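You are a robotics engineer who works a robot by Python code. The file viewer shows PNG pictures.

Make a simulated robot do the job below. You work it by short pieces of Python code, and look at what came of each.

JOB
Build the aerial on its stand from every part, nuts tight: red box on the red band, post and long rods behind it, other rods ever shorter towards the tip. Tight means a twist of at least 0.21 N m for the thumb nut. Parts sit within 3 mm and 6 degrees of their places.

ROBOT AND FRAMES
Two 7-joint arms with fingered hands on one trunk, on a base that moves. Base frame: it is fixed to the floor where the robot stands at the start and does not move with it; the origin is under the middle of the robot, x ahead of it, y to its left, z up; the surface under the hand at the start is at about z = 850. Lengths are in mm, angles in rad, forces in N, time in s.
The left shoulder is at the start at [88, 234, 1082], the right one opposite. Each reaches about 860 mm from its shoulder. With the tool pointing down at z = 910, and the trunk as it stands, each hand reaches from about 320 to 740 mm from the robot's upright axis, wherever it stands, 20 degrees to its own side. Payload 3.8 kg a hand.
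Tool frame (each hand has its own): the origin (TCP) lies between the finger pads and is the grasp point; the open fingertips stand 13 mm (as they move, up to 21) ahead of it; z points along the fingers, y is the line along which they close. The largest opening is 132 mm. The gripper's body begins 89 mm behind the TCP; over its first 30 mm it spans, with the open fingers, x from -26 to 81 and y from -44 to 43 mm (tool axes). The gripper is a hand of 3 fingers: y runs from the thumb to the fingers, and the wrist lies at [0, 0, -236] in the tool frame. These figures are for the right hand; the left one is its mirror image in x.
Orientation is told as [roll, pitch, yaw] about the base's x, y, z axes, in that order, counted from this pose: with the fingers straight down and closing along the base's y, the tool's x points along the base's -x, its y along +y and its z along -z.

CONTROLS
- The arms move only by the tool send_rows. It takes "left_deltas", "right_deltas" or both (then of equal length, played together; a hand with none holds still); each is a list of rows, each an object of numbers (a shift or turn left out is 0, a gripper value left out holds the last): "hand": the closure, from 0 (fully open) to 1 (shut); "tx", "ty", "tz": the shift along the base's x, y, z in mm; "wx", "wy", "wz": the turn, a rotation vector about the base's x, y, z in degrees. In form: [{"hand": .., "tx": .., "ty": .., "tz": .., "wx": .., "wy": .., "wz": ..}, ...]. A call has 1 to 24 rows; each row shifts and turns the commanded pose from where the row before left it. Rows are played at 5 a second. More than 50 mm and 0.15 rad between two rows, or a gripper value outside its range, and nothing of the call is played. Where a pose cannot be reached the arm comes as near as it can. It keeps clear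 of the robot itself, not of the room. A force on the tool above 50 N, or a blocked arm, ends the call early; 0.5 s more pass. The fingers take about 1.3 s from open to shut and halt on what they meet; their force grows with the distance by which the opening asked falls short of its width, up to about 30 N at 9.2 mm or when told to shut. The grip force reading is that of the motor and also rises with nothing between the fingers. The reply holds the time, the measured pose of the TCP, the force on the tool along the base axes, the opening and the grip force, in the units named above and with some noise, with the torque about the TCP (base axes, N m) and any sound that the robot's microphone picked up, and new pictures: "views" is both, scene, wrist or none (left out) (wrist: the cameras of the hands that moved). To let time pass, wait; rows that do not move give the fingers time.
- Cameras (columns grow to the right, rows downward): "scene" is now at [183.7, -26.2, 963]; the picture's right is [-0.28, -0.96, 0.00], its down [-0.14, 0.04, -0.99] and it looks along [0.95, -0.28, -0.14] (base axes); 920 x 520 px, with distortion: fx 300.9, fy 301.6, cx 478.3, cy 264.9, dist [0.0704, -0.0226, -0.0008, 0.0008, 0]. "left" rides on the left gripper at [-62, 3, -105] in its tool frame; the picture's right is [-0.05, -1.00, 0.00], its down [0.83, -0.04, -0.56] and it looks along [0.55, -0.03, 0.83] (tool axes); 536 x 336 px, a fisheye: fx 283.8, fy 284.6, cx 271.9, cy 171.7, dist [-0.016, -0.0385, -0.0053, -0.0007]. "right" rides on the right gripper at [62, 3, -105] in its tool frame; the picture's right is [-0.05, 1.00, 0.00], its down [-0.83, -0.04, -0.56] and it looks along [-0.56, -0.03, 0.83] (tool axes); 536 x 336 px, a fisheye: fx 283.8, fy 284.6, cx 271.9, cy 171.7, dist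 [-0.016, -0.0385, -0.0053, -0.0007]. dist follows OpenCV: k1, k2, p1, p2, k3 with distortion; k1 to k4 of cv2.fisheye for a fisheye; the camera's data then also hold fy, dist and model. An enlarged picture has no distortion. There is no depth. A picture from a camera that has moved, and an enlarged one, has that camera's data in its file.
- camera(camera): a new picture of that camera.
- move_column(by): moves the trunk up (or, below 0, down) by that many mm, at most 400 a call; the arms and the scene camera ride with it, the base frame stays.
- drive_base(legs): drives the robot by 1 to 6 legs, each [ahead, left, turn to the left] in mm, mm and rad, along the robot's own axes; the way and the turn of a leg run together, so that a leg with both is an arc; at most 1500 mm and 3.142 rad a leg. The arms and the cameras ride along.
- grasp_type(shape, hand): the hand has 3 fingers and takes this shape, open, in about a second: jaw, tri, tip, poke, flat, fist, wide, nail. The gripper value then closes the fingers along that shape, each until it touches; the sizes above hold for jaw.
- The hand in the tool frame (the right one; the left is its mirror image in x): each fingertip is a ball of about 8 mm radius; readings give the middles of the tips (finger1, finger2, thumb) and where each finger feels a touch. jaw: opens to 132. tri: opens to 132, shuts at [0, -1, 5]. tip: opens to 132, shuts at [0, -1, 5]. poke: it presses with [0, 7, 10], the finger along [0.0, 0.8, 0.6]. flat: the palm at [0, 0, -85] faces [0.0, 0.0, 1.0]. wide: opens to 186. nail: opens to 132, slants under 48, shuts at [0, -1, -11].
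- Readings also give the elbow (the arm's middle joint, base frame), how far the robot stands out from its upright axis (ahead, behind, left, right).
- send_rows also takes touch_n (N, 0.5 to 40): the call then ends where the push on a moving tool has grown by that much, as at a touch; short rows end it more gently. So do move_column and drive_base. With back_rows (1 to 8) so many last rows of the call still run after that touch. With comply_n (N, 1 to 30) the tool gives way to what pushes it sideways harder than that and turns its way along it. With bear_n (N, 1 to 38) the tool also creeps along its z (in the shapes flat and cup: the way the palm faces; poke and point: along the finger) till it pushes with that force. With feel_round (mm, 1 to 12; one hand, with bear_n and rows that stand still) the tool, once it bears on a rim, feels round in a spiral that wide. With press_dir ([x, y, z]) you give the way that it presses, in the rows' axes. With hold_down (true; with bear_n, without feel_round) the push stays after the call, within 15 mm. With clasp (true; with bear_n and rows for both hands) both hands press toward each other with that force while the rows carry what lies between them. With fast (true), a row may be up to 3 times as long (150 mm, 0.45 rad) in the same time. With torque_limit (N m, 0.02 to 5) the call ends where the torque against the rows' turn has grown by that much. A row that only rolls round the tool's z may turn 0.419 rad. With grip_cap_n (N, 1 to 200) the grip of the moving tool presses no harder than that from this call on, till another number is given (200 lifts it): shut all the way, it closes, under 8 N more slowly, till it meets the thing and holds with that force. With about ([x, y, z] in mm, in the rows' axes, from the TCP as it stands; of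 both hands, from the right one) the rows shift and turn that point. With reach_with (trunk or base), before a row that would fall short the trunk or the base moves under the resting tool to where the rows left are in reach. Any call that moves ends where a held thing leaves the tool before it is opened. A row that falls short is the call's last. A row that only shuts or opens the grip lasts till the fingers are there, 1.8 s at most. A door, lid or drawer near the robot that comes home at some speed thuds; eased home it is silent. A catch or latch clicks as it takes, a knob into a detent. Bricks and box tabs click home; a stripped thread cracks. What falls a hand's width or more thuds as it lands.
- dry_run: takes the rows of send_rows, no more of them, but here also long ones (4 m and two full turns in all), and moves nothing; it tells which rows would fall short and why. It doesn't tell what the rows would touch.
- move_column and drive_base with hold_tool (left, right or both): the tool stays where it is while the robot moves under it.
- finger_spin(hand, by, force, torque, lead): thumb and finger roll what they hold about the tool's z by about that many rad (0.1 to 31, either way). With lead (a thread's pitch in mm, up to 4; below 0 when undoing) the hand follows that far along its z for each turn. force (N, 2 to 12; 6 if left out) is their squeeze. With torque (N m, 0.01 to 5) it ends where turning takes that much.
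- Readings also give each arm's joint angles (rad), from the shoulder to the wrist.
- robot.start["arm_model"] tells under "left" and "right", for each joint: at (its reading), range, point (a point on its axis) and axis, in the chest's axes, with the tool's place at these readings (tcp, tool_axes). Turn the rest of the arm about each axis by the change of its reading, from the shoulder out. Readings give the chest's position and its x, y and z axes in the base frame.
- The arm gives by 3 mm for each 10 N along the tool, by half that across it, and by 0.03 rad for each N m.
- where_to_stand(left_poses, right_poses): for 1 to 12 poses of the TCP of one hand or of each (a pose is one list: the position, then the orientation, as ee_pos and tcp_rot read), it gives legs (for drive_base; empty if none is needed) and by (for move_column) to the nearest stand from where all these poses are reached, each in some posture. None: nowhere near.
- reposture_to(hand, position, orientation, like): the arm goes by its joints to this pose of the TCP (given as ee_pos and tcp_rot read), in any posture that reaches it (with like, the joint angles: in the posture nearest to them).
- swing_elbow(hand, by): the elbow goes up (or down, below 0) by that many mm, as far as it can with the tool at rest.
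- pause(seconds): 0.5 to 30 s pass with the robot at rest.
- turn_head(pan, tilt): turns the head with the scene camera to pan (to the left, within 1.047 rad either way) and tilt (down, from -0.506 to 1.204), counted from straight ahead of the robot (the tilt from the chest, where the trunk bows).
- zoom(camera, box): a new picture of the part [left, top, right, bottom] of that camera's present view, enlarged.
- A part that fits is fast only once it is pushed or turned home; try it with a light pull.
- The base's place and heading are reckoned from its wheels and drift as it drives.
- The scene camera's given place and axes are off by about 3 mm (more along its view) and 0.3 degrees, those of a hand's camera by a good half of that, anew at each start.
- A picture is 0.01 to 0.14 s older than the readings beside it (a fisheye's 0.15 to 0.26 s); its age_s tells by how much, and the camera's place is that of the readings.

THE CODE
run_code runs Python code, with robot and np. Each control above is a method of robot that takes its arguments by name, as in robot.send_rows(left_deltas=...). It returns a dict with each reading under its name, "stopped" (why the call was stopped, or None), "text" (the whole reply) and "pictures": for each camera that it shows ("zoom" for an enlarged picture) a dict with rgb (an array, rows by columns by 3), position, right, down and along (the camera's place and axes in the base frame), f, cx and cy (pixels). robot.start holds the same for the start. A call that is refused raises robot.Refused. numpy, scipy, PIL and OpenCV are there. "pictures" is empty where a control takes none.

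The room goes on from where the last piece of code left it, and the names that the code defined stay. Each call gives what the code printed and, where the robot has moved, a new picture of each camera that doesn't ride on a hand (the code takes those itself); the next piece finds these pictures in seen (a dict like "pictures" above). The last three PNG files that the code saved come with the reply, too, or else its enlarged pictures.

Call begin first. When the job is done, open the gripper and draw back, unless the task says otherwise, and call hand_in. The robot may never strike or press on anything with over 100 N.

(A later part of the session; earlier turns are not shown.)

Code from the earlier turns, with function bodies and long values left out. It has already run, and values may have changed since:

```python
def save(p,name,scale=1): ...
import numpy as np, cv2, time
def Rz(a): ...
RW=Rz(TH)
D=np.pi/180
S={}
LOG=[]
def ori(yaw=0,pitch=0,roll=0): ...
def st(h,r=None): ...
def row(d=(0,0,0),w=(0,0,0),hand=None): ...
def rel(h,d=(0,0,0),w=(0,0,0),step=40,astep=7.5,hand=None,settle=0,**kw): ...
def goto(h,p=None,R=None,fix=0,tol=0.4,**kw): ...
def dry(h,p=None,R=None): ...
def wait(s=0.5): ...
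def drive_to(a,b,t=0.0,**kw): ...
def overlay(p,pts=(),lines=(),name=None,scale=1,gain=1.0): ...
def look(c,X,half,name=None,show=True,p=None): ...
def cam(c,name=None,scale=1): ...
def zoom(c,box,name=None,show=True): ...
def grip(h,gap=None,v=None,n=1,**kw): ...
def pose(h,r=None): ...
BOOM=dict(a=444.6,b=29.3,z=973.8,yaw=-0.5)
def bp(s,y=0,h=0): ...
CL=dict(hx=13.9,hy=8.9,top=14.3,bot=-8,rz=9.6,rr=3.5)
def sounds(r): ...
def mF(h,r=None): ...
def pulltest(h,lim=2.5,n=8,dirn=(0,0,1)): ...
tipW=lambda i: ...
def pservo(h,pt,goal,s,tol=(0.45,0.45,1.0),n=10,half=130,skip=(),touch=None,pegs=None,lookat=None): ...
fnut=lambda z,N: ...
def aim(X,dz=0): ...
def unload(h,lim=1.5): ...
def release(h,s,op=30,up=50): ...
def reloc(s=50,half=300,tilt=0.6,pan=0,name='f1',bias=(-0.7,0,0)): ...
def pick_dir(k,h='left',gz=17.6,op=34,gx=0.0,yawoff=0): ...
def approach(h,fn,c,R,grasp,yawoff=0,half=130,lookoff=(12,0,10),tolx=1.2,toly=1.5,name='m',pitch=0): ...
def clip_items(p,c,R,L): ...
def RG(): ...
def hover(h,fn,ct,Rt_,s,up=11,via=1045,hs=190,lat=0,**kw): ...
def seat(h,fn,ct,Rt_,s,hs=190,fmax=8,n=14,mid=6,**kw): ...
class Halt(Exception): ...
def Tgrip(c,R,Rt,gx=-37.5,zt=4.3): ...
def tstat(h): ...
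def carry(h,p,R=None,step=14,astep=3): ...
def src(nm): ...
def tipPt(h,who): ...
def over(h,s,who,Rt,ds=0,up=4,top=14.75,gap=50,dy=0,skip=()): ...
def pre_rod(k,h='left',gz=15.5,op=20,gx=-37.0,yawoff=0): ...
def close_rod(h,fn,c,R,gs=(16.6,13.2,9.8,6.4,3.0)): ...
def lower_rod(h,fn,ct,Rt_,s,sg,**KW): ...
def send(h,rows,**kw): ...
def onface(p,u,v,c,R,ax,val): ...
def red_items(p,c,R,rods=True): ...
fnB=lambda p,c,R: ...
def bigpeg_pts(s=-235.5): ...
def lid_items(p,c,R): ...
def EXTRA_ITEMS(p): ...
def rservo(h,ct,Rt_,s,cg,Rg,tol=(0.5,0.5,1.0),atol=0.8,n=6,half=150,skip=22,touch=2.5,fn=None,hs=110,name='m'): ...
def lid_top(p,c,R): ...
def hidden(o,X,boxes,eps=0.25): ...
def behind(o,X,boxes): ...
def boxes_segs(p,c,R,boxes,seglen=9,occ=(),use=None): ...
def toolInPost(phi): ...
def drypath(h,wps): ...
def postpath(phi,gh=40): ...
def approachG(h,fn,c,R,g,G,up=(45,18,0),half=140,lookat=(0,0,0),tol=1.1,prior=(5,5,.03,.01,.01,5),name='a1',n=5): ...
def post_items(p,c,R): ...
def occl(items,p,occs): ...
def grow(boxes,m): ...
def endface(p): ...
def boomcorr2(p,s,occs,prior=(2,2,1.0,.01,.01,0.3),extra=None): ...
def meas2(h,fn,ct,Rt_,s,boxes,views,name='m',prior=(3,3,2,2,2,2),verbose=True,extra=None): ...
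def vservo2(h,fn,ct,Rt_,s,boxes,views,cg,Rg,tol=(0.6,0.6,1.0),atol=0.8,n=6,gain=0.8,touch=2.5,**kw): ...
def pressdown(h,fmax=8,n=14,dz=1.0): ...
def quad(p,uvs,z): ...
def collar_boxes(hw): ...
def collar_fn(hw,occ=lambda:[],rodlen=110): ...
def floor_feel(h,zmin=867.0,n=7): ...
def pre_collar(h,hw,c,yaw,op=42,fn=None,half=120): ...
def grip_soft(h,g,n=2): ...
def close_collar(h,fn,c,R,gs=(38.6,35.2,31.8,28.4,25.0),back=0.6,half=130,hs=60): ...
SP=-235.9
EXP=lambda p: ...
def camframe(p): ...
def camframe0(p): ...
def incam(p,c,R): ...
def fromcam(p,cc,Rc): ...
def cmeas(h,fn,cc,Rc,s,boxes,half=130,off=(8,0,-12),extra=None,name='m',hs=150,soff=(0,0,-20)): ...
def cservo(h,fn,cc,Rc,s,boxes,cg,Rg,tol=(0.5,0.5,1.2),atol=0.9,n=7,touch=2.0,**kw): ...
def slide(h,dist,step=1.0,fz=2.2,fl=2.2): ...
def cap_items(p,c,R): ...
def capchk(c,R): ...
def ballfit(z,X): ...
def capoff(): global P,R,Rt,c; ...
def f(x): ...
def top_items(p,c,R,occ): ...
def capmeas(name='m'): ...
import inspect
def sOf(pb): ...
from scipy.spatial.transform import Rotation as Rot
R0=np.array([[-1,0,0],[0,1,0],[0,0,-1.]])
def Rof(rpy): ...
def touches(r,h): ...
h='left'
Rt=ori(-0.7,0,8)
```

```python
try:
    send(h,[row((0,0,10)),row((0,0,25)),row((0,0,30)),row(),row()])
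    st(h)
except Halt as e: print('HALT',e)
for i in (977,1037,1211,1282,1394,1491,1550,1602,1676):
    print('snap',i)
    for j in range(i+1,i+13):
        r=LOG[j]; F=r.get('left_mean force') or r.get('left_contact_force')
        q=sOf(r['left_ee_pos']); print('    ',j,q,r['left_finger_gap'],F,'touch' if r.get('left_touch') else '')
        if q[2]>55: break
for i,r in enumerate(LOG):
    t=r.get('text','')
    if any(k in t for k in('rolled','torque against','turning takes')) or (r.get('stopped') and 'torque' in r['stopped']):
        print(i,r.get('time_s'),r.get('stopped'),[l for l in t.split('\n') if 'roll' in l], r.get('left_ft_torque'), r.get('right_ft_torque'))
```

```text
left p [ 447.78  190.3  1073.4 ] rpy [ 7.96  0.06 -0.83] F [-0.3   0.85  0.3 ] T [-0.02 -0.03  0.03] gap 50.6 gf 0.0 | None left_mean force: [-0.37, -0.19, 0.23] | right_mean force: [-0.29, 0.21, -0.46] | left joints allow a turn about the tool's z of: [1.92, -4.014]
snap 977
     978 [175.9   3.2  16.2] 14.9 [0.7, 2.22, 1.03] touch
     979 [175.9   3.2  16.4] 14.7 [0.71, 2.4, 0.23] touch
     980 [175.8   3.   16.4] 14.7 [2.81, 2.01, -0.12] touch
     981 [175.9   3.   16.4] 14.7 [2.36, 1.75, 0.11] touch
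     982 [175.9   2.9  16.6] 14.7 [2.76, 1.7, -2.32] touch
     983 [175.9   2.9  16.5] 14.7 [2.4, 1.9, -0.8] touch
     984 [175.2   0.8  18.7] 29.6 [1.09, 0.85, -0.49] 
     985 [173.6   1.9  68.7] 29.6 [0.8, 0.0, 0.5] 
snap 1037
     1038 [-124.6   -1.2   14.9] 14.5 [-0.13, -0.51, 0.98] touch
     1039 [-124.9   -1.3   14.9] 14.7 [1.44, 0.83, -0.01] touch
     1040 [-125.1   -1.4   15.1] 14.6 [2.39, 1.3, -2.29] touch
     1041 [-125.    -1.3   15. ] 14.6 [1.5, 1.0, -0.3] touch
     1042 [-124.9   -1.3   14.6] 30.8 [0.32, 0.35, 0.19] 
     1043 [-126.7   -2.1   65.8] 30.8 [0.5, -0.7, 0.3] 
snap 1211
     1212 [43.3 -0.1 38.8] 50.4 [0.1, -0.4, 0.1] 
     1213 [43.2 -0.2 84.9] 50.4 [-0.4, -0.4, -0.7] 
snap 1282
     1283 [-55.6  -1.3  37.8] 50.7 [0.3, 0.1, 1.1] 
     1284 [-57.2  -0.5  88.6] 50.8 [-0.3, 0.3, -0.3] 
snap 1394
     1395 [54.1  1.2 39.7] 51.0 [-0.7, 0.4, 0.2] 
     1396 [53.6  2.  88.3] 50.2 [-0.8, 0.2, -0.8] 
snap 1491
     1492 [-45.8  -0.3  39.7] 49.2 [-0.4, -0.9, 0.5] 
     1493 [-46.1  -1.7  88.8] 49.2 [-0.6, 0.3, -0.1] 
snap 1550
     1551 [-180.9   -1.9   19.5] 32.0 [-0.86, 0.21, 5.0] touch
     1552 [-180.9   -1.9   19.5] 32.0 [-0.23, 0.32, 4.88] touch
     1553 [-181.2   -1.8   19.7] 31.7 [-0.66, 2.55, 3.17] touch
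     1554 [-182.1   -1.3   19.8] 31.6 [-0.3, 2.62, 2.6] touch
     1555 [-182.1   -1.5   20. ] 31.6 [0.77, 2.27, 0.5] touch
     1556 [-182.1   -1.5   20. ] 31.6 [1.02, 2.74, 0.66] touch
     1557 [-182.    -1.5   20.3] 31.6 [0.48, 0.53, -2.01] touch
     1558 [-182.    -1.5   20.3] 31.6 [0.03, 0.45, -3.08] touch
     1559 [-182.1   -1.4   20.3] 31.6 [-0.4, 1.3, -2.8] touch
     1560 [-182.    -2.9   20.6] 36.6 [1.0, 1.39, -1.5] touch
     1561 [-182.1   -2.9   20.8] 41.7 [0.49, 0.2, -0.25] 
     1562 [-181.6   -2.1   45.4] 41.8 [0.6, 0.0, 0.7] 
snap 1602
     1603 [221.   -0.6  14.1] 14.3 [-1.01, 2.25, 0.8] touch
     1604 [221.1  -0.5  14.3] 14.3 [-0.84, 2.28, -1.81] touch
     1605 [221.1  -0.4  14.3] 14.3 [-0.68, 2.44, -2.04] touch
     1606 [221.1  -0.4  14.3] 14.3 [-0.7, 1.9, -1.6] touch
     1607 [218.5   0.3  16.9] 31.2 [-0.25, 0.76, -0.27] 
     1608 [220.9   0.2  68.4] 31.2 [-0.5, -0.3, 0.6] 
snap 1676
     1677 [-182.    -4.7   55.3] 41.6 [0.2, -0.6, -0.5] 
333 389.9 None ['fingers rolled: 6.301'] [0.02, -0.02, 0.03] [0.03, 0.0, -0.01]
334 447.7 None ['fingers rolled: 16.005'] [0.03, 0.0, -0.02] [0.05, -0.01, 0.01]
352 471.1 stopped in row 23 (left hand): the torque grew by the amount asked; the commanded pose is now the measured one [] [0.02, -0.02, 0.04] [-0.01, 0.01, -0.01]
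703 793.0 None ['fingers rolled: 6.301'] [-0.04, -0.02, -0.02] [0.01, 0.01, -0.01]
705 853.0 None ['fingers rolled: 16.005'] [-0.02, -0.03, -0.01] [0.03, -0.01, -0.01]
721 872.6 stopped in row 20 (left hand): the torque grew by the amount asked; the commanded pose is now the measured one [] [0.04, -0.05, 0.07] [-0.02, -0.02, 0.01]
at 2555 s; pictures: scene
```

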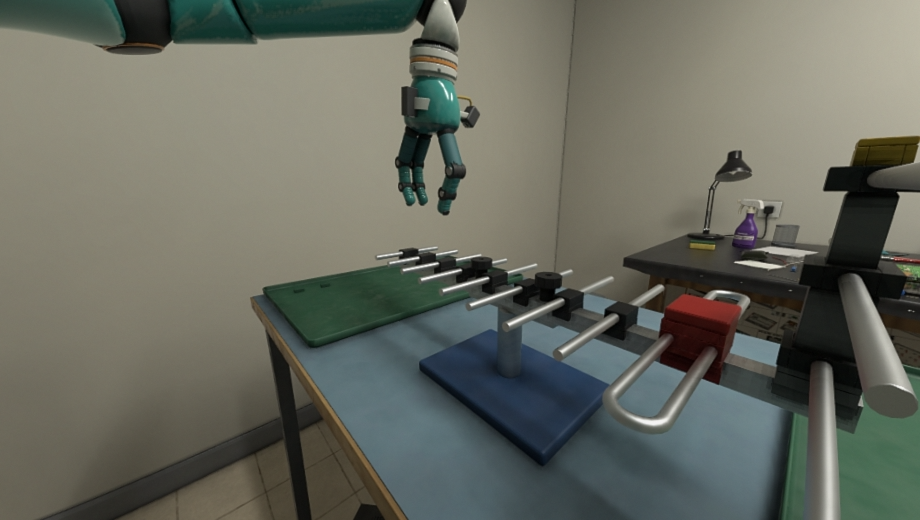

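```python
for rng in (range(335,385),range(706,750)):
    for j in rng:
        r=LOG[j]
        if 'left_ee_pos' not in r: continue
        print(j,r.get('time_s'),sOf(r['left_ee_pos']),'yaw',round(np.degrees(r['left_tcp_rot'][2]),1),'gap',r['left_finger_gap'],'gf',r['left_finger_force'],'T',r['left_ft_torque'],'F',r.get('left_mean force') or r['left_contact_force'],(r.get('stopped') or '')[:50])
    print()
for j in range(1697,1722):
    r=LOG[j]; print(j,sOf(r['left_ee_pos']),r['left_finger_gap'],r.get('left_mean force'),touches(r,'left'))
```

```text
1] 
368 479.1 [-50.1   0.1  25.9] yaw -65.3 gap 18.6 gf 30.6 T [0.01, 0.0, 0.1] F [0.45, 2.19, -0.17] 
369 479.6 [-50.    0.1  25.8] yaw -67.0 gap 18.7 gf 29.5 T [-0.04, 0.03, 0.15] F [0.3, 1.2, 0.6] 
370 480.1 [-50.    0.1  25.7] yaw -66.9 gap 18.7 gf 30.0 T [0.01, 0.03, 0.14] F [0.47, 1.12, 0.29] 
371 480.6 [-50.    0.1  25.7] yaw -66.9 gap 18.7 gf 29.7 T [-0.02, 0.03, 0.08] F [0.5, 0.69, 0.34] 
372 481.1 [-50.    0.1  25.7] yaw -66.9 gap 18.7 gf 30.1 T [-0.01, 0.03, 0.11] F [-0.03, 0.68, -0.8] 
373 481.6 [-50.    0.1  25.7] yaw -66.9 gap 18.7 gf 29.9 T [-0.02, -0.03, 0.13] F [0.6, 0.5, 0.32] 
374 482.1 [-50.1   0.1  25.6] yaw -68.9 gap 18.7 gf 30.0 T [0.01, -0.04, 0.13] F [0.0, 1.8, 0.5] 
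375 482.6 [-50.1   0.1  25.6] yaw -69.0 gap 18.7 gf 29.5 T [0.0, 0.02, 0.12] F [0.55, 2.33, 0.26] 
376 483.1 [-50.1   0.1  25.6] yaw -69.0 gap 18.7 gf 29.9 T [0.01, -0.01, 0.17] F [0.76, 1.97, 0.31] 
377 483.6 [-50.1   0.1  25.6] yaw -69.0 gap 18.7 gf 30.5 T [0.03, 0.02, 0.16] F [0.97, 2.34, -0.29] 
378 484.1 [-50.1   0.1  25.6] yaw -69.0 gap 18.7 gf 30.0 T [-0.02, 0.03, 0.12] F [1.14, 2.64, -0.2] 
379 484.6 [-50.1   0.1  25.6] yaw -71.0 gap 18.7 gf 30.1 T [0.04, 0.01, 0.13] F [0.4, 1.5, 0.4] 
380 485.1 [-50.2   0.2  25.6] yaw -71.2 gap 18.7 gf 30.0 T [0.0, -0.02, 0.15] F [1.26, 2.88, 0.43] 
381 485.6 [-50.2   0.2  25.6] yaw -71.2 gap 18.7 gf 29.7 T [0.04, 0.01, 0.17] F [1.32, 2.47, 0.35] 
382 486.1 [-50.2   0.2  25.6] yaw -71.2 gap 18.7 gf 30.3 T [-0.03, 0.01, 0.12] F [1.04, 2.54, -0.09] 
383 486.6 [-50.2   0.2  25.6] yaw -71.2 gap 18.7 gf 29.2 T [0.0, -0.03, 0.15] F [1.1, 2.6, 0.14] 
384 487.1 [-50.1   0.3  25.6] yaw -72.8 gap 18.7 gf 30.1 T [0.02, -0.04, 0.14] F [1.1, 2.9, -0.4] 

706 853.9 [49.2  0.7 26.5] yaw -67.7 gap 41.1 gf 0.0 T [-0.01, 0.0, -0.03] F [-0.21, 0.36, 0.29] 
707 856.5 [48.7 -0.  27. ] yaw 11.4 gap 41.1 gf 0.0 T [-0.03, -0.03, 0.01] F [0.8, 0.1, -0.6] 
708 859.0 [51.6  3.1 27.5] yaw 90.5 gap 41.1 gf 0.1 T [0.03, 0.05, -0.02] F [0.6, -0.4, 0.3] 
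709 859.4 [49.   2.2 27.3] yaw 90.6 gap 41.1 gf 0.1 T [0.03, 0.01, 0.01] F [-0.4, -0.5, 0.3] 
710 859.9 [48.9  1.7 28.1] yaw 90.5 gap 41.1 gf 0.0 T [-0.01, 0.0, 0.01] F [-0.03, -0.16, -0.28] 
711 860.4 [49.2  1.8 27.9] yaw 90.5 gap 41.1 gf 0.0 T [0.01, 0.01, 0.0] F [-0.1, -0.51, -0.14] 
712 860.9 [49.3  1.9 27.9] yaw 90.5 gap 41.1 gf 0.1 T [0.01, 0.01, -0.01] F [0.38, -0.48, -0.31] 
713 861.5 [49.3  1.9 28. ] yaw 90.5 gap 41.1 gf 0.0 T [0.04, -0.05, 0.0] F [0.34, 0.02, 0.31] 
714 862.0 [49.3  1.9 28. ] yaw 90.5 gap 41.1 gf 0.1 T [0.0, -0.02, 0.0] F [-0.02, -0.17, -0.26] 
715 862.5 [49.3  1.9 28. ] yaw 90.5 gap 41.1 gf 0.1 T [0.0, -0.02, 0.0] F [0.08, 0.18, -0.04] 
716 863.0 [49.3  1.9 28. ] yaw 90.5 gap 41.1 gf 0.1 T [0.0, 0.01, 0.02] F [0.22, -0.15, 0.28] 
717 863.5 [49.3  1.9 28. ] yaw 90.5 gap 41.1 gf 0.0 T [0.02, -0.01, -0.01] F [0.21, 0.14, -0.26] 
718 864.0 [49.3  1.9 28. ] yaw 90.5 gap 41.1 gf 0.1 T [0.0, 0.01, -0.02] F [0.0, 0.19, 0.2] 
719 864.5 [49.3  1.9 28. ] yaw 90.5 gap 41.1 gf 0.1 T [0.01, 0.0, -0.02] F [0.04, 0.08, -0.03] 
720 866.5 [48.5  1.6 26.5] yaw 90.5 gap 17.3 gf 30.3 T [0.02, 0.05, -0.01] F [0.07, -0.27, 0.17] 
721 872.6 [50.6 -0.5 27.2] yaw -23.4 gap 17.3 gf 30.2 T [0.04, -0.05, 0.07] F [-1.8, 1.9, -0.7] stopped in row 20 (left hand): the torque grew by 
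722 873.2 [50.8 -0.4 27.2] yaw -27.4 gap 17.2 gf 30.1 T [0.03, -0.03, 0.13] F [-2.3, 2.0, 0.4] 
723 873.7 [50.8 -0.4 27.2] yaw -27.4 gap 17.2 gf 29.8 T [0.02, -0.06, 0.11] F [-2.24, 1.43, 0.05] 
724 874.2 [50.8 -0.4 27.2] yaw -27.4 gap 17.2 gf 30.1 T [0.01, 0.02, 0.13] F [-2.19, 1.52, 0.11] 
725 874.7 [50.8 -0.4 27.2] yaw -27.4 gap 17.2 gf 30.2 T [0.03, -0.01, 0.15] F [-2.21, 1.35, 0.04] 
726 875.2 [50.8 -0.4 27.2] yaw -27.4 gap 17.2 gf 30.2 T [0.04, -0.03, 0.1] F [-2.34, 1.54, -0.07] 
727 875.7 [50.9 -0.3 27.2] yaw -31.1 gap 17.2 gf 30.0 T [0.04, -0.03, 0.14] F [-2.7, 1.1, 0.4] 
728 876.2 [50.9 -0.3 27.2] yaw -31.2 gap 17.2 gf 29.9 T [0.04, -0.05, 0.11] F [-2.03, 1.77, 0.42] 
729 876.7 [50.9 -0.3 27.2] yaw -31.2 gap 17.2 gf 30.0 T [0.01, -0.01, 0.13] F [-2.11, 1.45, -0.23] 
730 877.2 [50.9 -0.3 27.2] yaw -31.2 gap 17.2 gf 30.0 T [0.01, -0.03, 0.14] F [-2.15, 1.35, 0.24] 
731 877.8 [50.9 -0.3 27.2] yaw -31.2 gap 17.2 gf 30.2 T [0.05, -0.03, 0.13] F [-1.91, 1.5, 0.0] 
732 878.3 [51.  -0.3 27.2] yaw -35.5 gap 17.2 gf 30.1 T [0.03, -0.01, 0.11] F [-2.6, 0.9, 0.0] 
733 878.8 [51.  -0.3 27.2] yaw -35.5 gap 17.2 gf 30.3 T [-0.01, -0.03, 0.1] F [-2.33, 1.41, 0.08] 
734 879.3 [51.  -0.3 27.2] yaw -35.5 gap 17.2 gf 30.2 T [0.03, -0.05, 0.11] F [-1.91, 1.79, 0.06] 
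735 879.8 [51.  -0.3 27.2] yaw -35.5 gap 17.2 gf 30.3 T [0.0, 0.01, 0.11] F [-1.9, 1.66, 0.17] 
736 880.3 [51.  -0.3 27.2] yaw -35.5 gap 17.2 gf 30.5 T [0.03, -0.01, 0.12] F [-2.06, 1.56, 0.12] 
737 880.9 [51.2 -0.3 27.1] yaw -39.2 gap 17.2 gf 29.7 T [0.05, -0.04, 0.11] F [-1.2, 3.6, 0.4] 
738 881.4 [51.2 -0.3 27.2] yaw -39.2 gap 16.7 gf 30.3 T [0.03, -0.03, 0.12] F [-1.13, 3.12, -0.21] 
739 881.9 [51.2 -0.3 27.2] yaw -39.2 gap 16.7 gf 30.4 T [0.07, 0.02, 0.09] F [-1.31, 3.21, 0.04] 
740 882.4 [51.2 -0.3 27.2] yaw -39.2 gap 16.7 gf 29.6 T [0.03, -0.04, 0.14] F [-1.03, 3.04, -0.13] 
741 883.0 [51.2 -0.3 27.2] yaw -39.2 gap 16.7 gf 29.9 T [0.08, -0.02, 0.11] F [-0.9, 3.2, -0.05] 
742 883.5 [50.9 -1.  27.1] yaw -43.3 gap 16.7 gf 29.7 T [0.06, -0.03, 0.11] F [-0.5, 3.0, 0.1] 
743 884.0 [50.9 -1.  27.1] yaw -43.3 gap 16.7 gf 30.6 T [0.02, -0.04, 0.15] F [-1.0, 3.05, -0.35] 
744 884.5 [50.9 -1.  27.1] yaw -43.3 gap 16.7 gf 29.5 T [0.03, -0.03, 0.13] F [-1.4, 3.0, -0.02] 
745 885.0 [50.9 -1.  27.1] yaw -43.3 gap 16.7 gf 30.5 T [0.01, -0.05, 0.13] F [-1.03, 2.94, -0.24] 
746 885.5 [50.9 -1.  27.1] yaw -43.3 gap 16.7 gf 29.7 T [0.05, -0.03, 0.18] F [-1.2, 2.78, -0.36] 
747 886.3 [51.  -0.8 27.1] yaw -47.3 gap 16.7 gf 30.1 T [0.0, -0.04, 0.12] F [-1.7, 3.5, 0.0] 
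748 886.8 [51.  -1.  27.1] yaw -47.3 gap 16.7 gf 29.6 T [0.07, -0.01, 0.14] F [-1.09, 3.65, -0.03] 
749 887.3 [50.9 -0.9 27.1] yaw -47.3 gap 16.7 gf 29.9 T [0.09, -0.02, 0.18] F [-1.48, 3.65, 0.13] 

1697 [-181.7   -2.3   45. ] 6.8 [0.73, 0.62, 2.16] [array([-172. ,    8.6,   31.2])]
1698 [-181.6   -2.5   45.7] 5.9 [0.32, -0.31, 1.72] [array([-172.2,    8.4,   31.5])]
1699 [-180.4   -1.6   46.8] 6.7 [0.25, -0.29, 0.01] []
1700 [-180.9   -3.    60.4] 6.8 None []
1701 [-180.9   -3.    60. ] 43.9 [-0.18, 0.06, -0.16] []
1702 [-182.    -0.6   47.2] 43.9 None []
1703 [-182.2   -0.9   47.4] 43.9 [-0.25, 0.22, 0.27] []
1704 [-183.3   -1.2   33.5] 43.9 [-0.22, 0.02, -0.08] []
1705 [-183.3   -1.1   33.5] 43.9 [0.26, 0.14, -0.11] []
1706 [-180.    -1.    33.4] 43.9 [0.19, 0.28, 0.03] []
1707 [-180.1   -0.8   33.4] 43.9 [-0.16, 0.22, 0.05] []
1708 [-180.1   -1.    33.4] 40.3 [-0.14, -0.21, 0.2] []
1709 [-180.2   -0.9   33.4] 36.5 [-0.26, -0.23, -0.47] [array([-199.1,   -1.1,   30.1])]
1710 [-180.5   -0.9   33.5] 33.0 [-0.31, -0.94, 0.06] [array([-164.2,   10.9,   28.8]), array([-163.6,  -12.5,   27.9]), array([-199.1,   -0.2,   29.2])]
1711 [-180.5   -0.9   33.1] 33.5 [-0.68, -1.37, 0.05] [array([-164. ,   10.3,   29. ]), array([-163.5,  -13.1,   28.8]), array([-200. ,   -0.6,   28.9])]
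1712 [-180.5   -0.9   33.1] 33.5 [-0.71, -1.68, 0.18] [array([-163.3,   10. ,   28.7]), array([-163.9,  -12.9,   28.3]), array([-199.4,   -0.4,   28.8])]
1713 [-182.2   -0.2   33.8] 33.5 [-0.51, -0.77, -2.1] [array([-165.1,   10.7,   29.6]), array([-165.5,  -12.2,   28.4]), array([-201. ,   -0. ,   29.1])]
1714 [-182.2   -0.    33.7] 33.5 None [array([-165.5,   10.8,   28.2]), array([-165.1,  -12.2,   29.2]), array([-201.9,   -0.6,   29.4])]
1715 [-180.5   -0.4   33.1] 36.1 [-1.33, 1.47, -0.5] [array([-162.7,   11.1,   28.3]), array([-162.5,  -13. ,   28.1]), array([-198.7,   -1.3,   29.3])]
1716 [-180.5   -0.4   32.9] 44.5 [-0.5, 0.04, 0.15] []
1717 [-181.3   -0.1   52.9] 44.4 None []
1718 [-181.3   -1.9  123.4] 44.4 None []
1719 [222.2 -44.7 135. ] 44.4 None []
1720 [223.  -48.2 135.9] 131.9 [0.07, 0.07, 0.02] []
1721 [ 69.7 -64.  136.2] 131.9 None []
at 2555 s; pictures: none, as the robot has not moved
```

```python
for rng in (range(352,520),range(721,900)):
    out=[]; last=None
    for j in rng:
        r=LOG[j]
        if 'left_ee_pos' not in r: continue
        q=sOf(r['left_ee_pos'])
        if q[2]>45: break
        y=round(np.degrees(r['left_tcp_rot'][2]))
        if last is None or abs(y-last[0])>1: last=[y,j,[] ,r['left_finger_gap']]; out.append(last)
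        last[2].append(r['left_ft_torque'][2])
    print(sOf(LOG[rng[0]]['left_ee_pos']))
    for y,j,T,g in out: print('  ',j,'yaw',y,'Tz mean',round(float(np.mean(T)),3),'n',len(T),'max',max(T),'gap',g)
```

```text
[-50.2  -0.2  25.9]
   352 yaw -61 Tz mean 0.016 n 7 max 0.04 gap 18.7
   359 yaw -63 Tz mean 0.09 n 5 max 0.11 gap 18.6
   364 yaw -65 Tz mean 0.126 n 5 max 0.16 gap 18.6
   369 yaw -67 Tz mean 0.122 n 5 max 0.15 gap 18.7
   374 yaw -69 Tz mean 0.14 n 5 max 0.17 gap 18.7
   379 yaw -71 Tz mean 0.144 n 5 max 0.17 gap 18.7
   384 yaw -73 Tz mean 0.152 n 5 max 0.17 gap 18.7
   389 yaw -75 Tz mean 0.152 n 5 max 0.18 gap 18.7
   394 yaw -77 Tz mean 0.156 n 5 max 0.17 gap 18.7
   399 yaw -79 Tz mean 0.156 n 5 max 0.2 gap 18.3
   404 yaw -81 Tz mean 0.156 n 5 max 0.18 gap 18.4
   409 yaw -83 Tz mean 0.152 n 5 max 0.18 gap 18.2
   414 yaw -85 Tz mean 0.162 n 5 max 0.18 gap 18.2
   419 yaw -87 Tz mean 0.16 n 5 max 0.17 gap 18.1
   424 yaw -89 Tz mean 0.206 n 5 max 0.22 gap 18.1
   429 yaw -91 Tz mean 0.184 n 5 max 0.22 gap 18.1
   434 yaw -93 Tz mean 0.198 n 5 max 0.24 gap 18.1
   439 yaw -95 Tz mean 0.212 n 5 max 0.26 gap 18.1
   444 yaw -97 Tz mean 0.216 n 5 max 0.23 gap 18.4
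   449 yaw -99 Tz mean 0.197 n 10 max 0.25 gap 18.4
   459 yaw -103 Tz mean 0.217 n 6 max 0.25 gap 18.4
   465 yaw -107 Tz mean 0.232 n 6 max 0.25 gap 18.4
   471 yaw -110 Tz mean 0.222 n 6 max 0.25 gap 18.4
   477 yaw -113 Tz mean 0.228 n 6 max 0.26 gap 18.4
   483 yaw -116 Tz mean 0.185 n 6 max 0.22 gap 18.4
   489 yaw -119 Tz mean 0.258 n 6 max 0.3 gap 18.0
   495 yaw -122 Tz mean 0.247 n 6 max 0.28 gap 18.0
   501 yaw -125 Tz mean 0.253 n 6 max 0.27 gap 18.0
   507 yaw -128 Tz mean 0.267 n 6 max 0.3 gap 18.0
   513 yaw -131 Tz mean 0.292 n 6 max 0.31 gap 18.0
   519 yaw -133 Tz mean 0.29 n 1 max 0.29 gap 18.0
[50.6 -0.5 27.2]
   721 yaw -23 Tz mean 0.07 n 1 max 0.07 gap 17.3
   722 yaw -27 Tz mean 0.124 n 5 max 0.15 gap 17.2
   727 yaw -31 Tz mean 0.13 n 5 max 0.14 gap 17.2
   732 yaw -36 Tz mean 0.11 n 5 max 0.12 gap 17.2
   737 yaw -39 Tz mean 0.114 n 5 max 0.14 gap 17.2
   742 yaw -43 Tz mean 0.14 n 5 max 0.18 gap 16.7
   747 yaw -47 Tz mean 0.14 n 5 max 0.18 gap 16.7
   752 yaw -51 Tz mean 0.164 n 5 max 0.21 gap 16.9
   757 yaw -55 Tz mean 0.172 n 5 max 0.18 gap 16.3
   762 yaw -59 Tz mean 0.18 n 5 max 0.23 gap 16.5
   767 yaw -63 Tz mean 0.184 n 5 max 0.21 gap 16.5
   772 yaw -67 Tz mean 0.168 n 5 max 0.18 gap 16.4
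   777 yaw -71 Tz mean 0.204 n 5 max 0.23 gap 16.4
   782 yaw -75 Tz mean 0.208 n 5 max 0.21 gap 16.4
   787 yaw -79 Tz mean 0.23 n 5 max 0.26 gap 16.9
   792 yaw -83 Tz mean 0.214 n 5 max 0.23 gap 16.9
   797 yaw -87 Tz mean 0.228 n 5 max 0.26 gap 16.9
   802 yaw -91 Tz mean 0.258 n 5 max 0.29 gap 17.1
   807 yaw -95 Tz mean 0.218 n 5 max 0.24 gap 17.3
   812 yaw -99 Tz mean 0.268 n 5 max 0.3 gap 17.3
   817 yaw -103 Tz mean 0.258 n 5 max 0.28 gap 17.3
   822 yaw -107 Tz mean 0.278 n 5 max 0.32 gap 17.3
   827 yaw -111 Tz mean 0.248 n 5 max 0.27 gap 17.3
   832 yaw -115 Tz mean 0.308 n 5 max 0.34 gap 17.3
   837 yaw -119 Tz mean 0.304 n 16 max 0.38 gap 17.3
at 2555 s; pictures: none, as the robot has not moved
```

```python
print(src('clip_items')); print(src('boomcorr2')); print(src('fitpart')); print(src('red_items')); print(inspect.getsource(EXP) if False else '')
h='left'
try:
    grip(h,110,n=2)
    goto(h,bp(150,10,125),ori(0),step=25); wait(0.6)
    pA=cam('left','sA',2)
    goto(h,bp(10,10,125),ori(0),step=25); wait(0.6)
    pB=cam('left','sB',2)
except Halt as e: print('HALT',e)
st(h)
```

```text
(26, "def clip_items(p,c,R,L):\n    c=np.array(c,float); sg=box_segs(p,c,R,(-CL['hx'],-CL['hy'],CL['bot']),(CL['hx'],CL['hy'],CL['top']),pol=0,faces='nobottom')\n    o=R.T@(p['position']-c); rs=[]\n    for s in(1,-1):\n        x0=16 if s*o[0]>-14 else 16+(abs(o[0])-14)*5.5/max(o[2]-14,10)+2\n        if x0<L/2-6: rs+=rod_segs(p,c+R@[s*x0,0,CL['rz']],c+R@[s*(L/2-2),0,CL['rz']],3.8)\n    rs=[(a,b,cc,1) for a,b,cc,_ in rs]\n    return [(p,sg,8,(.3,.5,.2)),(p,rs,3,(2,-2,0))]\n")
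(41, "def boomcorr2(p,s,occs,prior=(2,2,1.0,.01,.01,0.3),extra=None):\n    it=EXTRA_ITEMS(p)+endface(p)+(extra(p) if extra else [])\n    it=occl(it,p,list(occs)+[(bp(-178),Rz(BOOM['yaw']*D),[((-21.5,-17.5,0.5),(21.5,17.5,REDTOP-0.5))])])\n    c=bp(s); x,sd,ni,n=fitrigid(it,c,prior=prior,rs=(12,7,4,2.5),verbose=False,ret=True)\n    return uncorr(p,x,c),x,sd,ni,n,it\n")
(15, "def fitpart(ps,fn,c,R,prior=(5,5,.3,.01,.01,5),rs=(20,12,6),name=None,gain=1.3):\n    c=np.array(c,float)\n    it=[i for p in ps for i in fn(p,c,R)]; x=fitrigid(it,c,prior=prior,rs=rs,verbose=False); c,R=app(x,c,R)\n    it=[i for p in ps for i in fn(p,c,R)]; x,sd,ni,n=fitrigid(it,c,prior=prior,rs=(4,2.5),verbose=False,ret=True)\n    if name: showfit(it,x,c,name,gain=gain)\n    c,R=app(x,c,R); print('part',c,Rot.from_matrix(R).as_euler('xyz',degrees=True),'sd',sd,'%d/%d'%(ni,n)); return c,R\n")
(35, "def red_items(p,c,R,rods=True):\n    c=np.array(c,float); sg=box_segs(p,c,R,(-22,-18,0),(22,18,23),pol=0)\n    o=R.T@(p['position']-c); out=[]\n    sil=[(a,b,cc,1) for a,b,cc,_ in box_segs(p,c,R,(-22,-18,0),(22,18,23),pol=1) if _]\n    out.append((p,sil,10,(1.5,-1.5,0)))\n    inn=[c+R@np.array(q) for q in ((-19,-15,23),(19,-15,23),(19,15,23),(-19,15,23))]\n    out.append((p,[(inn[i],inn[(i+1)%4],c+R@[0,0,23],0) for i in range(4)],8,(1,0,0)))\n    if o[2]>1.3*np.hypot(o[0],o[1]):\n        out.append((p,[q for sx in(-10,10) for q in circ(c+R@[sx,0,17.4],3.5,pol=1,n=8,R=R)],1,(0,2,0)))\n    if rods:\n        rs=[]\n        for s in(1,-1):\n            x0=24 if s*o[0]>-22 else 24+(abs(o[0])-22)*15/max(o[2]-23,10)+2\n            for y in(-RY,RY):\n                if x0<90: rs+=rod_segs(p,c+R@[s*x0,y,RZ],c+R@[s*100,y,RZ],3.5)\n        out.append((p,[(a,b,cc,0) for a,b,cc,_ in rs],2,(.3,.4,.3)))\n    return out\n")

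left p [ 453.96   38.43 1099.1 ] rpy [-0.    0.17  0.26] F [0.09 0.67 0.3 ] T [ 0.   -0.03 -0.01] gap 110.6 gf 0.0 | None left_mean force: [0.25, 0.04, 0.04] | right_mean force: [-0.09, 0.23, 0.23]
at 2560 s; pictures: scene, sA.png, sB.png
```

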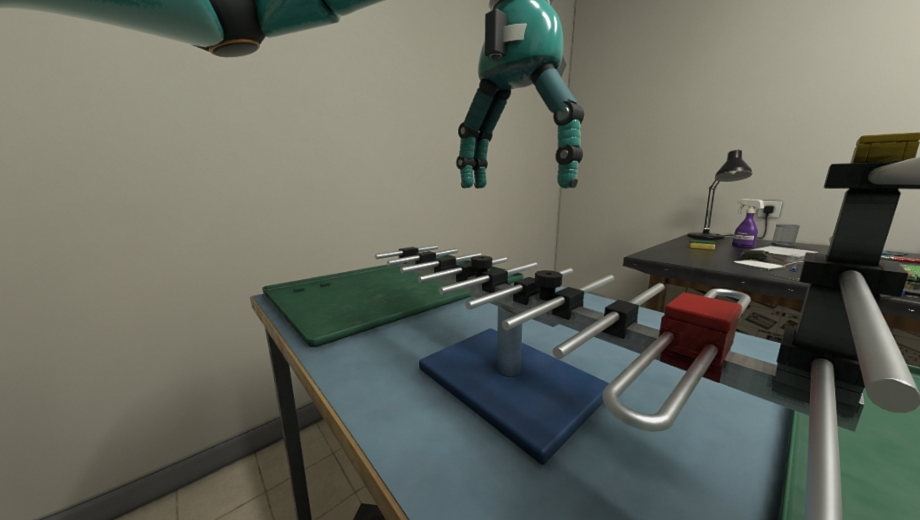

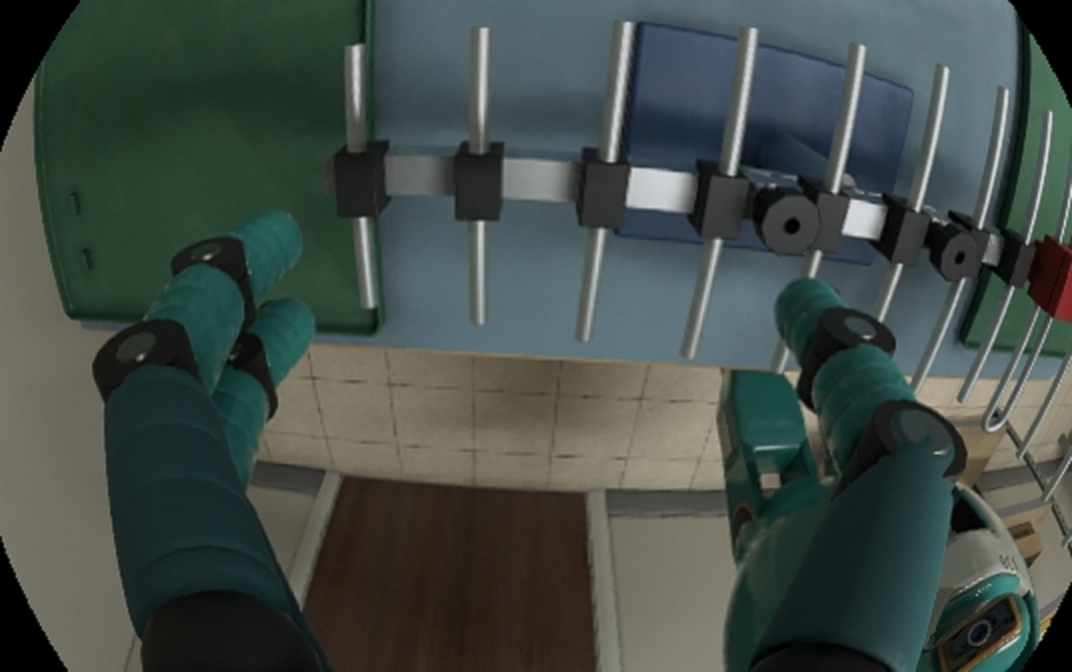

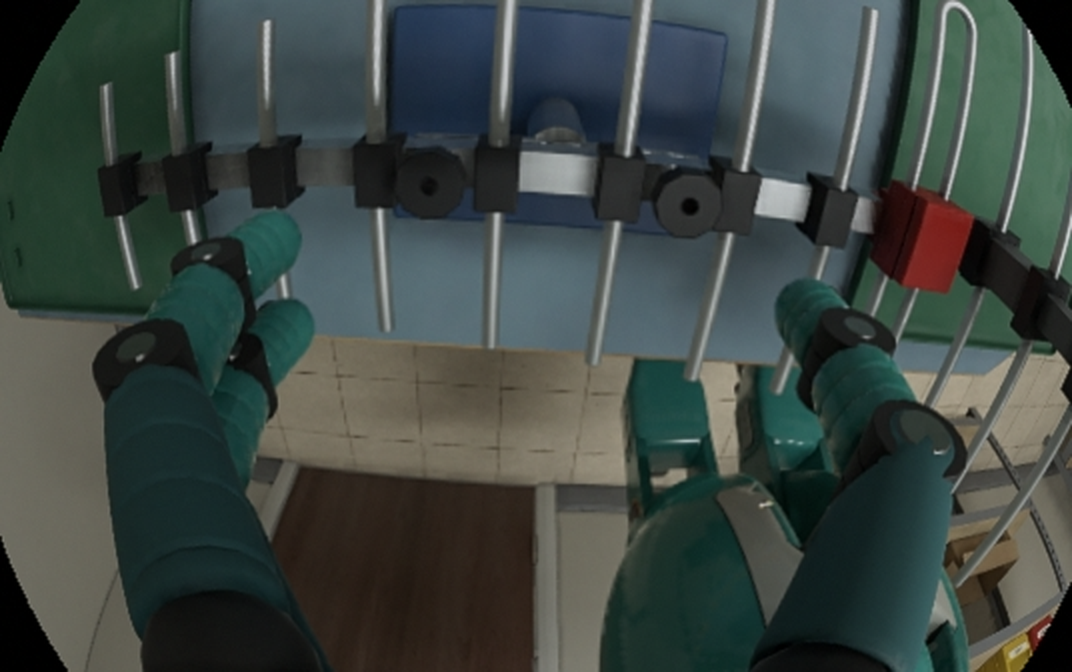

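```python
h='left'
try:
    grip(h,132,n=2)
    print(dry(h,bp(30,75,170),ori(0)))
    goto(h,bp(30,75,170),ori(0),step=25); wait(0.6)
    pC=cam('left')
    z=look('left',bp(40,0,10),165)
    q,x,sd,ni,n,it=boomcorr2(z,40,[])
    print('cam corr',x,ni,n)
    RB=Rz(BOOM['yaw']*D)
    Ls=dict(zip(range(-125,226,50),range(200,115,-12)))
    lines=[[bp(s,-L/2,CL['rz']),bp(s,L/2,CL['rz'])] for s,L in Ls.items()]
    pts=[bp(s,sg*L/2,CL['rz']) for s,L in Ls.items() for sg in(1,-1)]
    overlay(q,pts=pts,lines=lines,name='ov',scale=2,gain=1.2)
    save(pC,'sC.png',2)
except Halt as e: print('HALT',e)
z=zoom('scene',[255,260,375,328],'z0')
```

```text
every row is in reach
left fingertips at the last pose, as now bent (base frame): [[542.0, -54.0, 1141.0], [519.0, -46.0, 1141.0], [481.0, -191.0, 1142.0]]
cam corr [ 2.11  1.5   0.35 -0.    0.   -0.31] 171 200
at 2563 s; pictures: scene, ov.png, sC.png, z0.png
```

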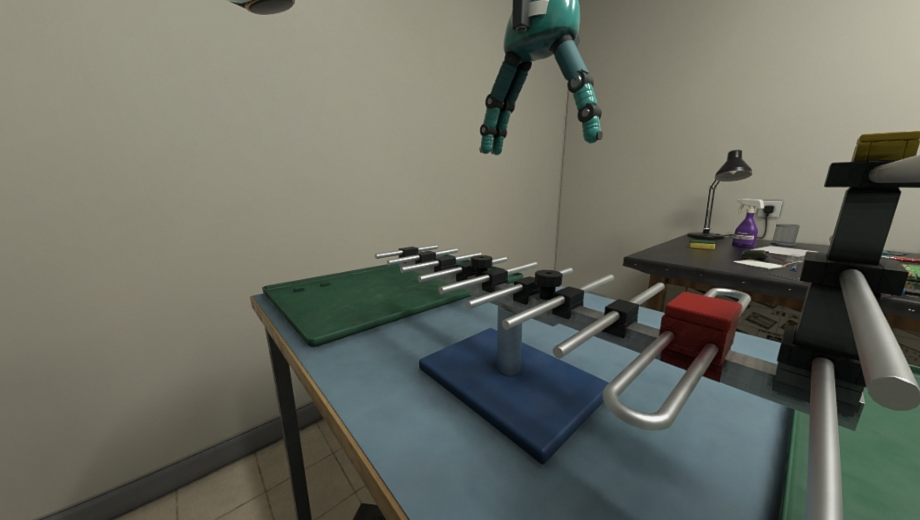

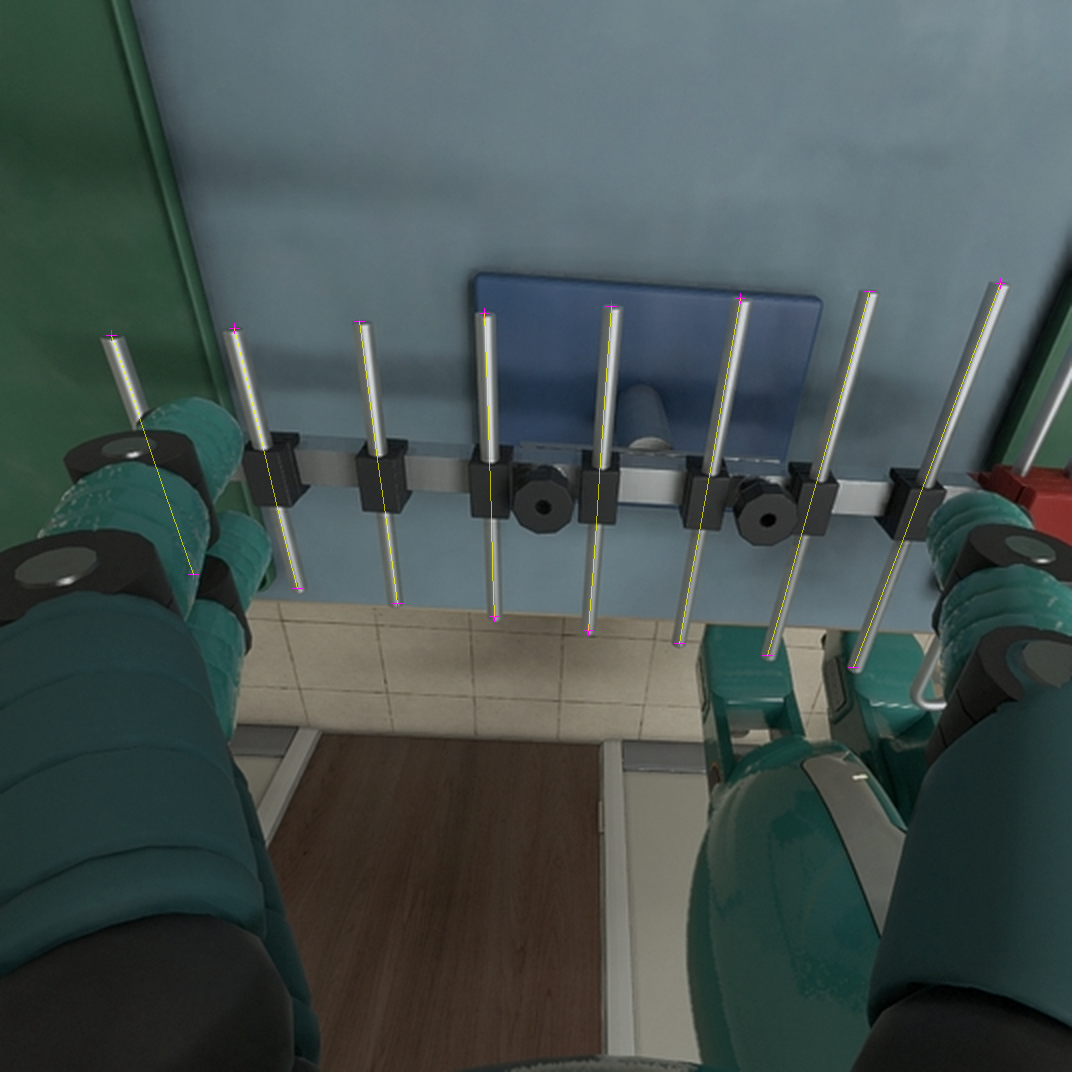

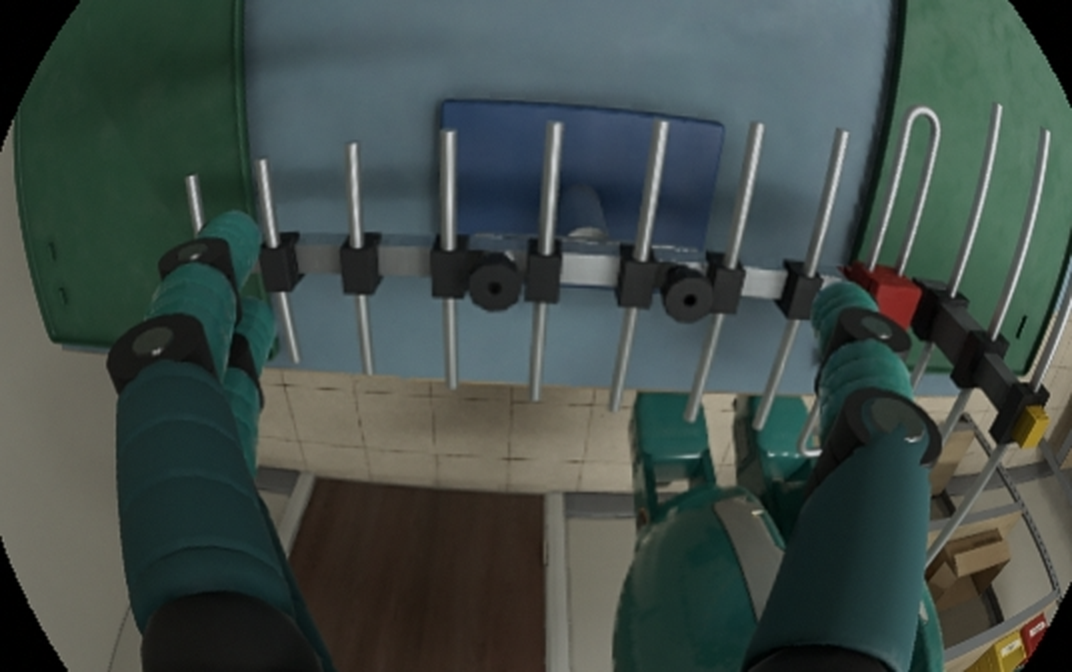

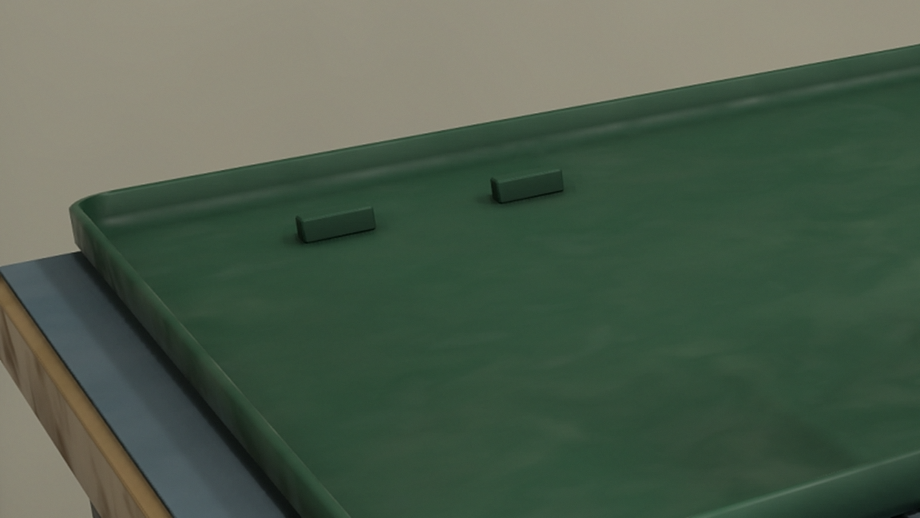

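```python
try:
    grip('right',132,n=3)
    st('right')
except Halt as e: print('HALT',e)
aim(bp(-215,0,55))
z=look('scene',bp(-215,0,60),190)
q,x,sd,ni,n,it=boomcorr2(z,-215,[]); print(x,ni,n)
def boxlines(c,R,lo,hi):
    lo=np.array(lo,float);hi=np.array(hi,float); V=lambda i,j,k:c+R@np.array([(lo,hi)[i][0],(lo,hi)[j][1],(lo,hi)[k][2]])
    return [[V(0,0,0),V(0,1,0),V(0,1,1),V(0,0,1),V(0,0,0)]]
RB=Rz(BOOM['yaw']*D)
lines=[]
for hh in (12,62,112):
    lines+=boxlines(bp(SP,0,hh),RB,(-17,-17,0),(17,17,12)); lines.append([bp(SP,-17,hh+6),bp(SP,-150,hh+6)])
lines+=boxlines(bp(SP,0,124),RB,(-9,-9,0),(9,9,12))
overlay(q,lines=lines,name='ov',gain=1.6)
p=cam('right','r0',2)
z=look('scene',bp(SP,0,20),75); overlay(z,name='z0',gain=1.8)
```

```text
right p [ 430.41 -314.64 1180.9 ] rpy [  3.38   2.23 157.59] F [-0.34 -0.23  0.5 ] T [-0.01  0.01 -0.03] gap 131.2 gf 0.0 | None left_mean force: [-0.2, -0.09, 0.1] | right_mean force: [-0.12, 0.02, -0.06] | right joints allow a turn about the tool's z of: [3.491, -3.142]
[ 0.39  0.08 -0.45 -0.    0.    0.03] 111 149
at 2567 s; pictures: scene, ov.png, r0.png, z0.png
```

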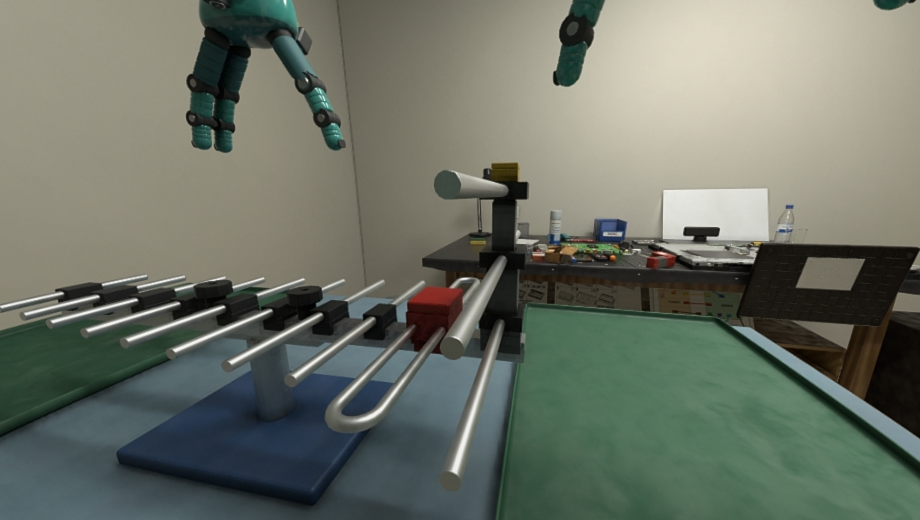

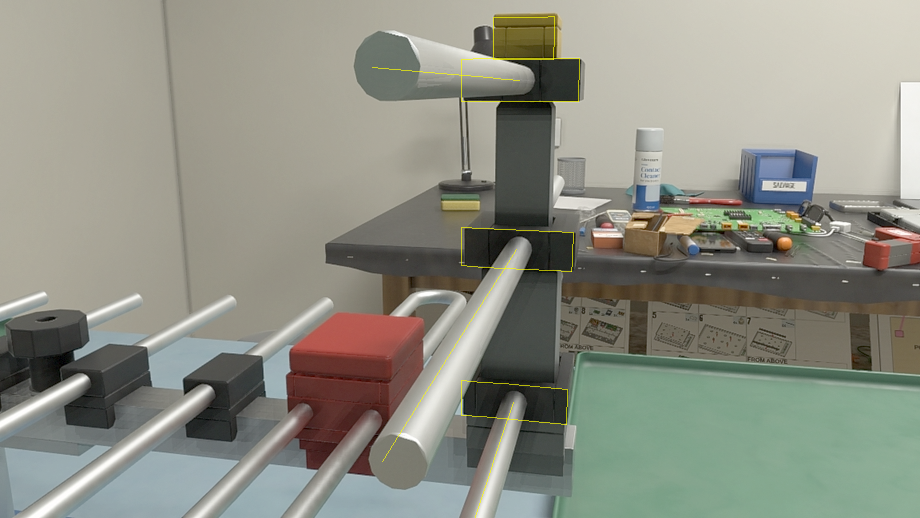

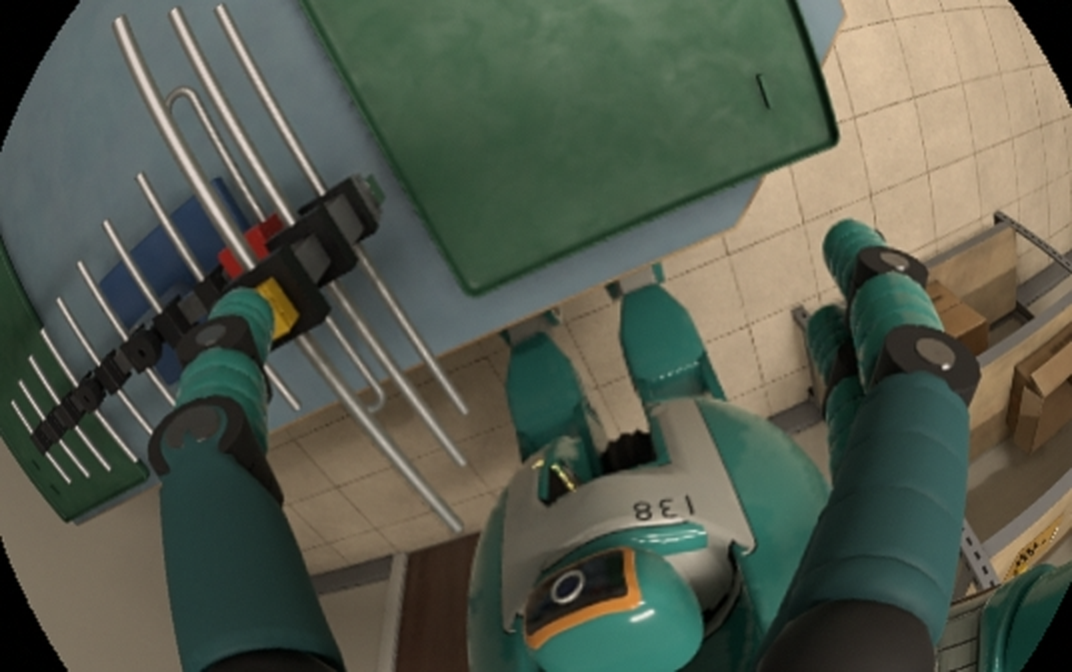

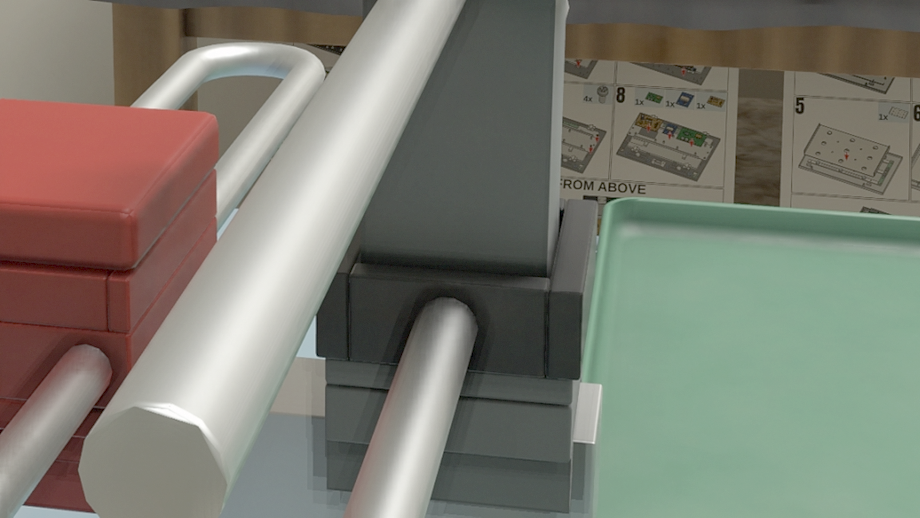

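```python
z=zoom('right',[355,20,407,72],'z1')
try:
    rel('left',(-40,0,25),step=20)
    drive_to(-200,-248.8,0.0)
    drive_to(-200,0,0.0)
except Halt as e: print('HALT',e)
aim(bp(0,0,-20))
z=zoom('scene',[180,95,780,434],'z0')
st('left'); st('right')
print([ (r.get('time_s'),sounds(r)) for r in LOG[2360:] if sounds(r)])
```

```text
base [-208.04 -251.48   -0.  ] None 
base [-200.76    7.87   -0.  ] None 
left p [ 268.34  316.54 1171.8 ] rpy [-0.17 -0.29 -0.38] F [-0.67  0.4  -0.6 ] T [0.01 0.01 0.  ] gap 132.0 gf 0.0 | None 
right p [ 216.36  -58.55 1180.3 ] rpy [  3.32   2.18 157.19] F [-0.17  0.47  0.2 ] T [ 0.01 -0.02 -0.04] gap 131.2 gf 0.1 | None 
[(2528.7, ['heard: snap']), (2553.8, ['heard: snap'])]
at 2574 s; pictures: scene, z1.png, z0.png
```

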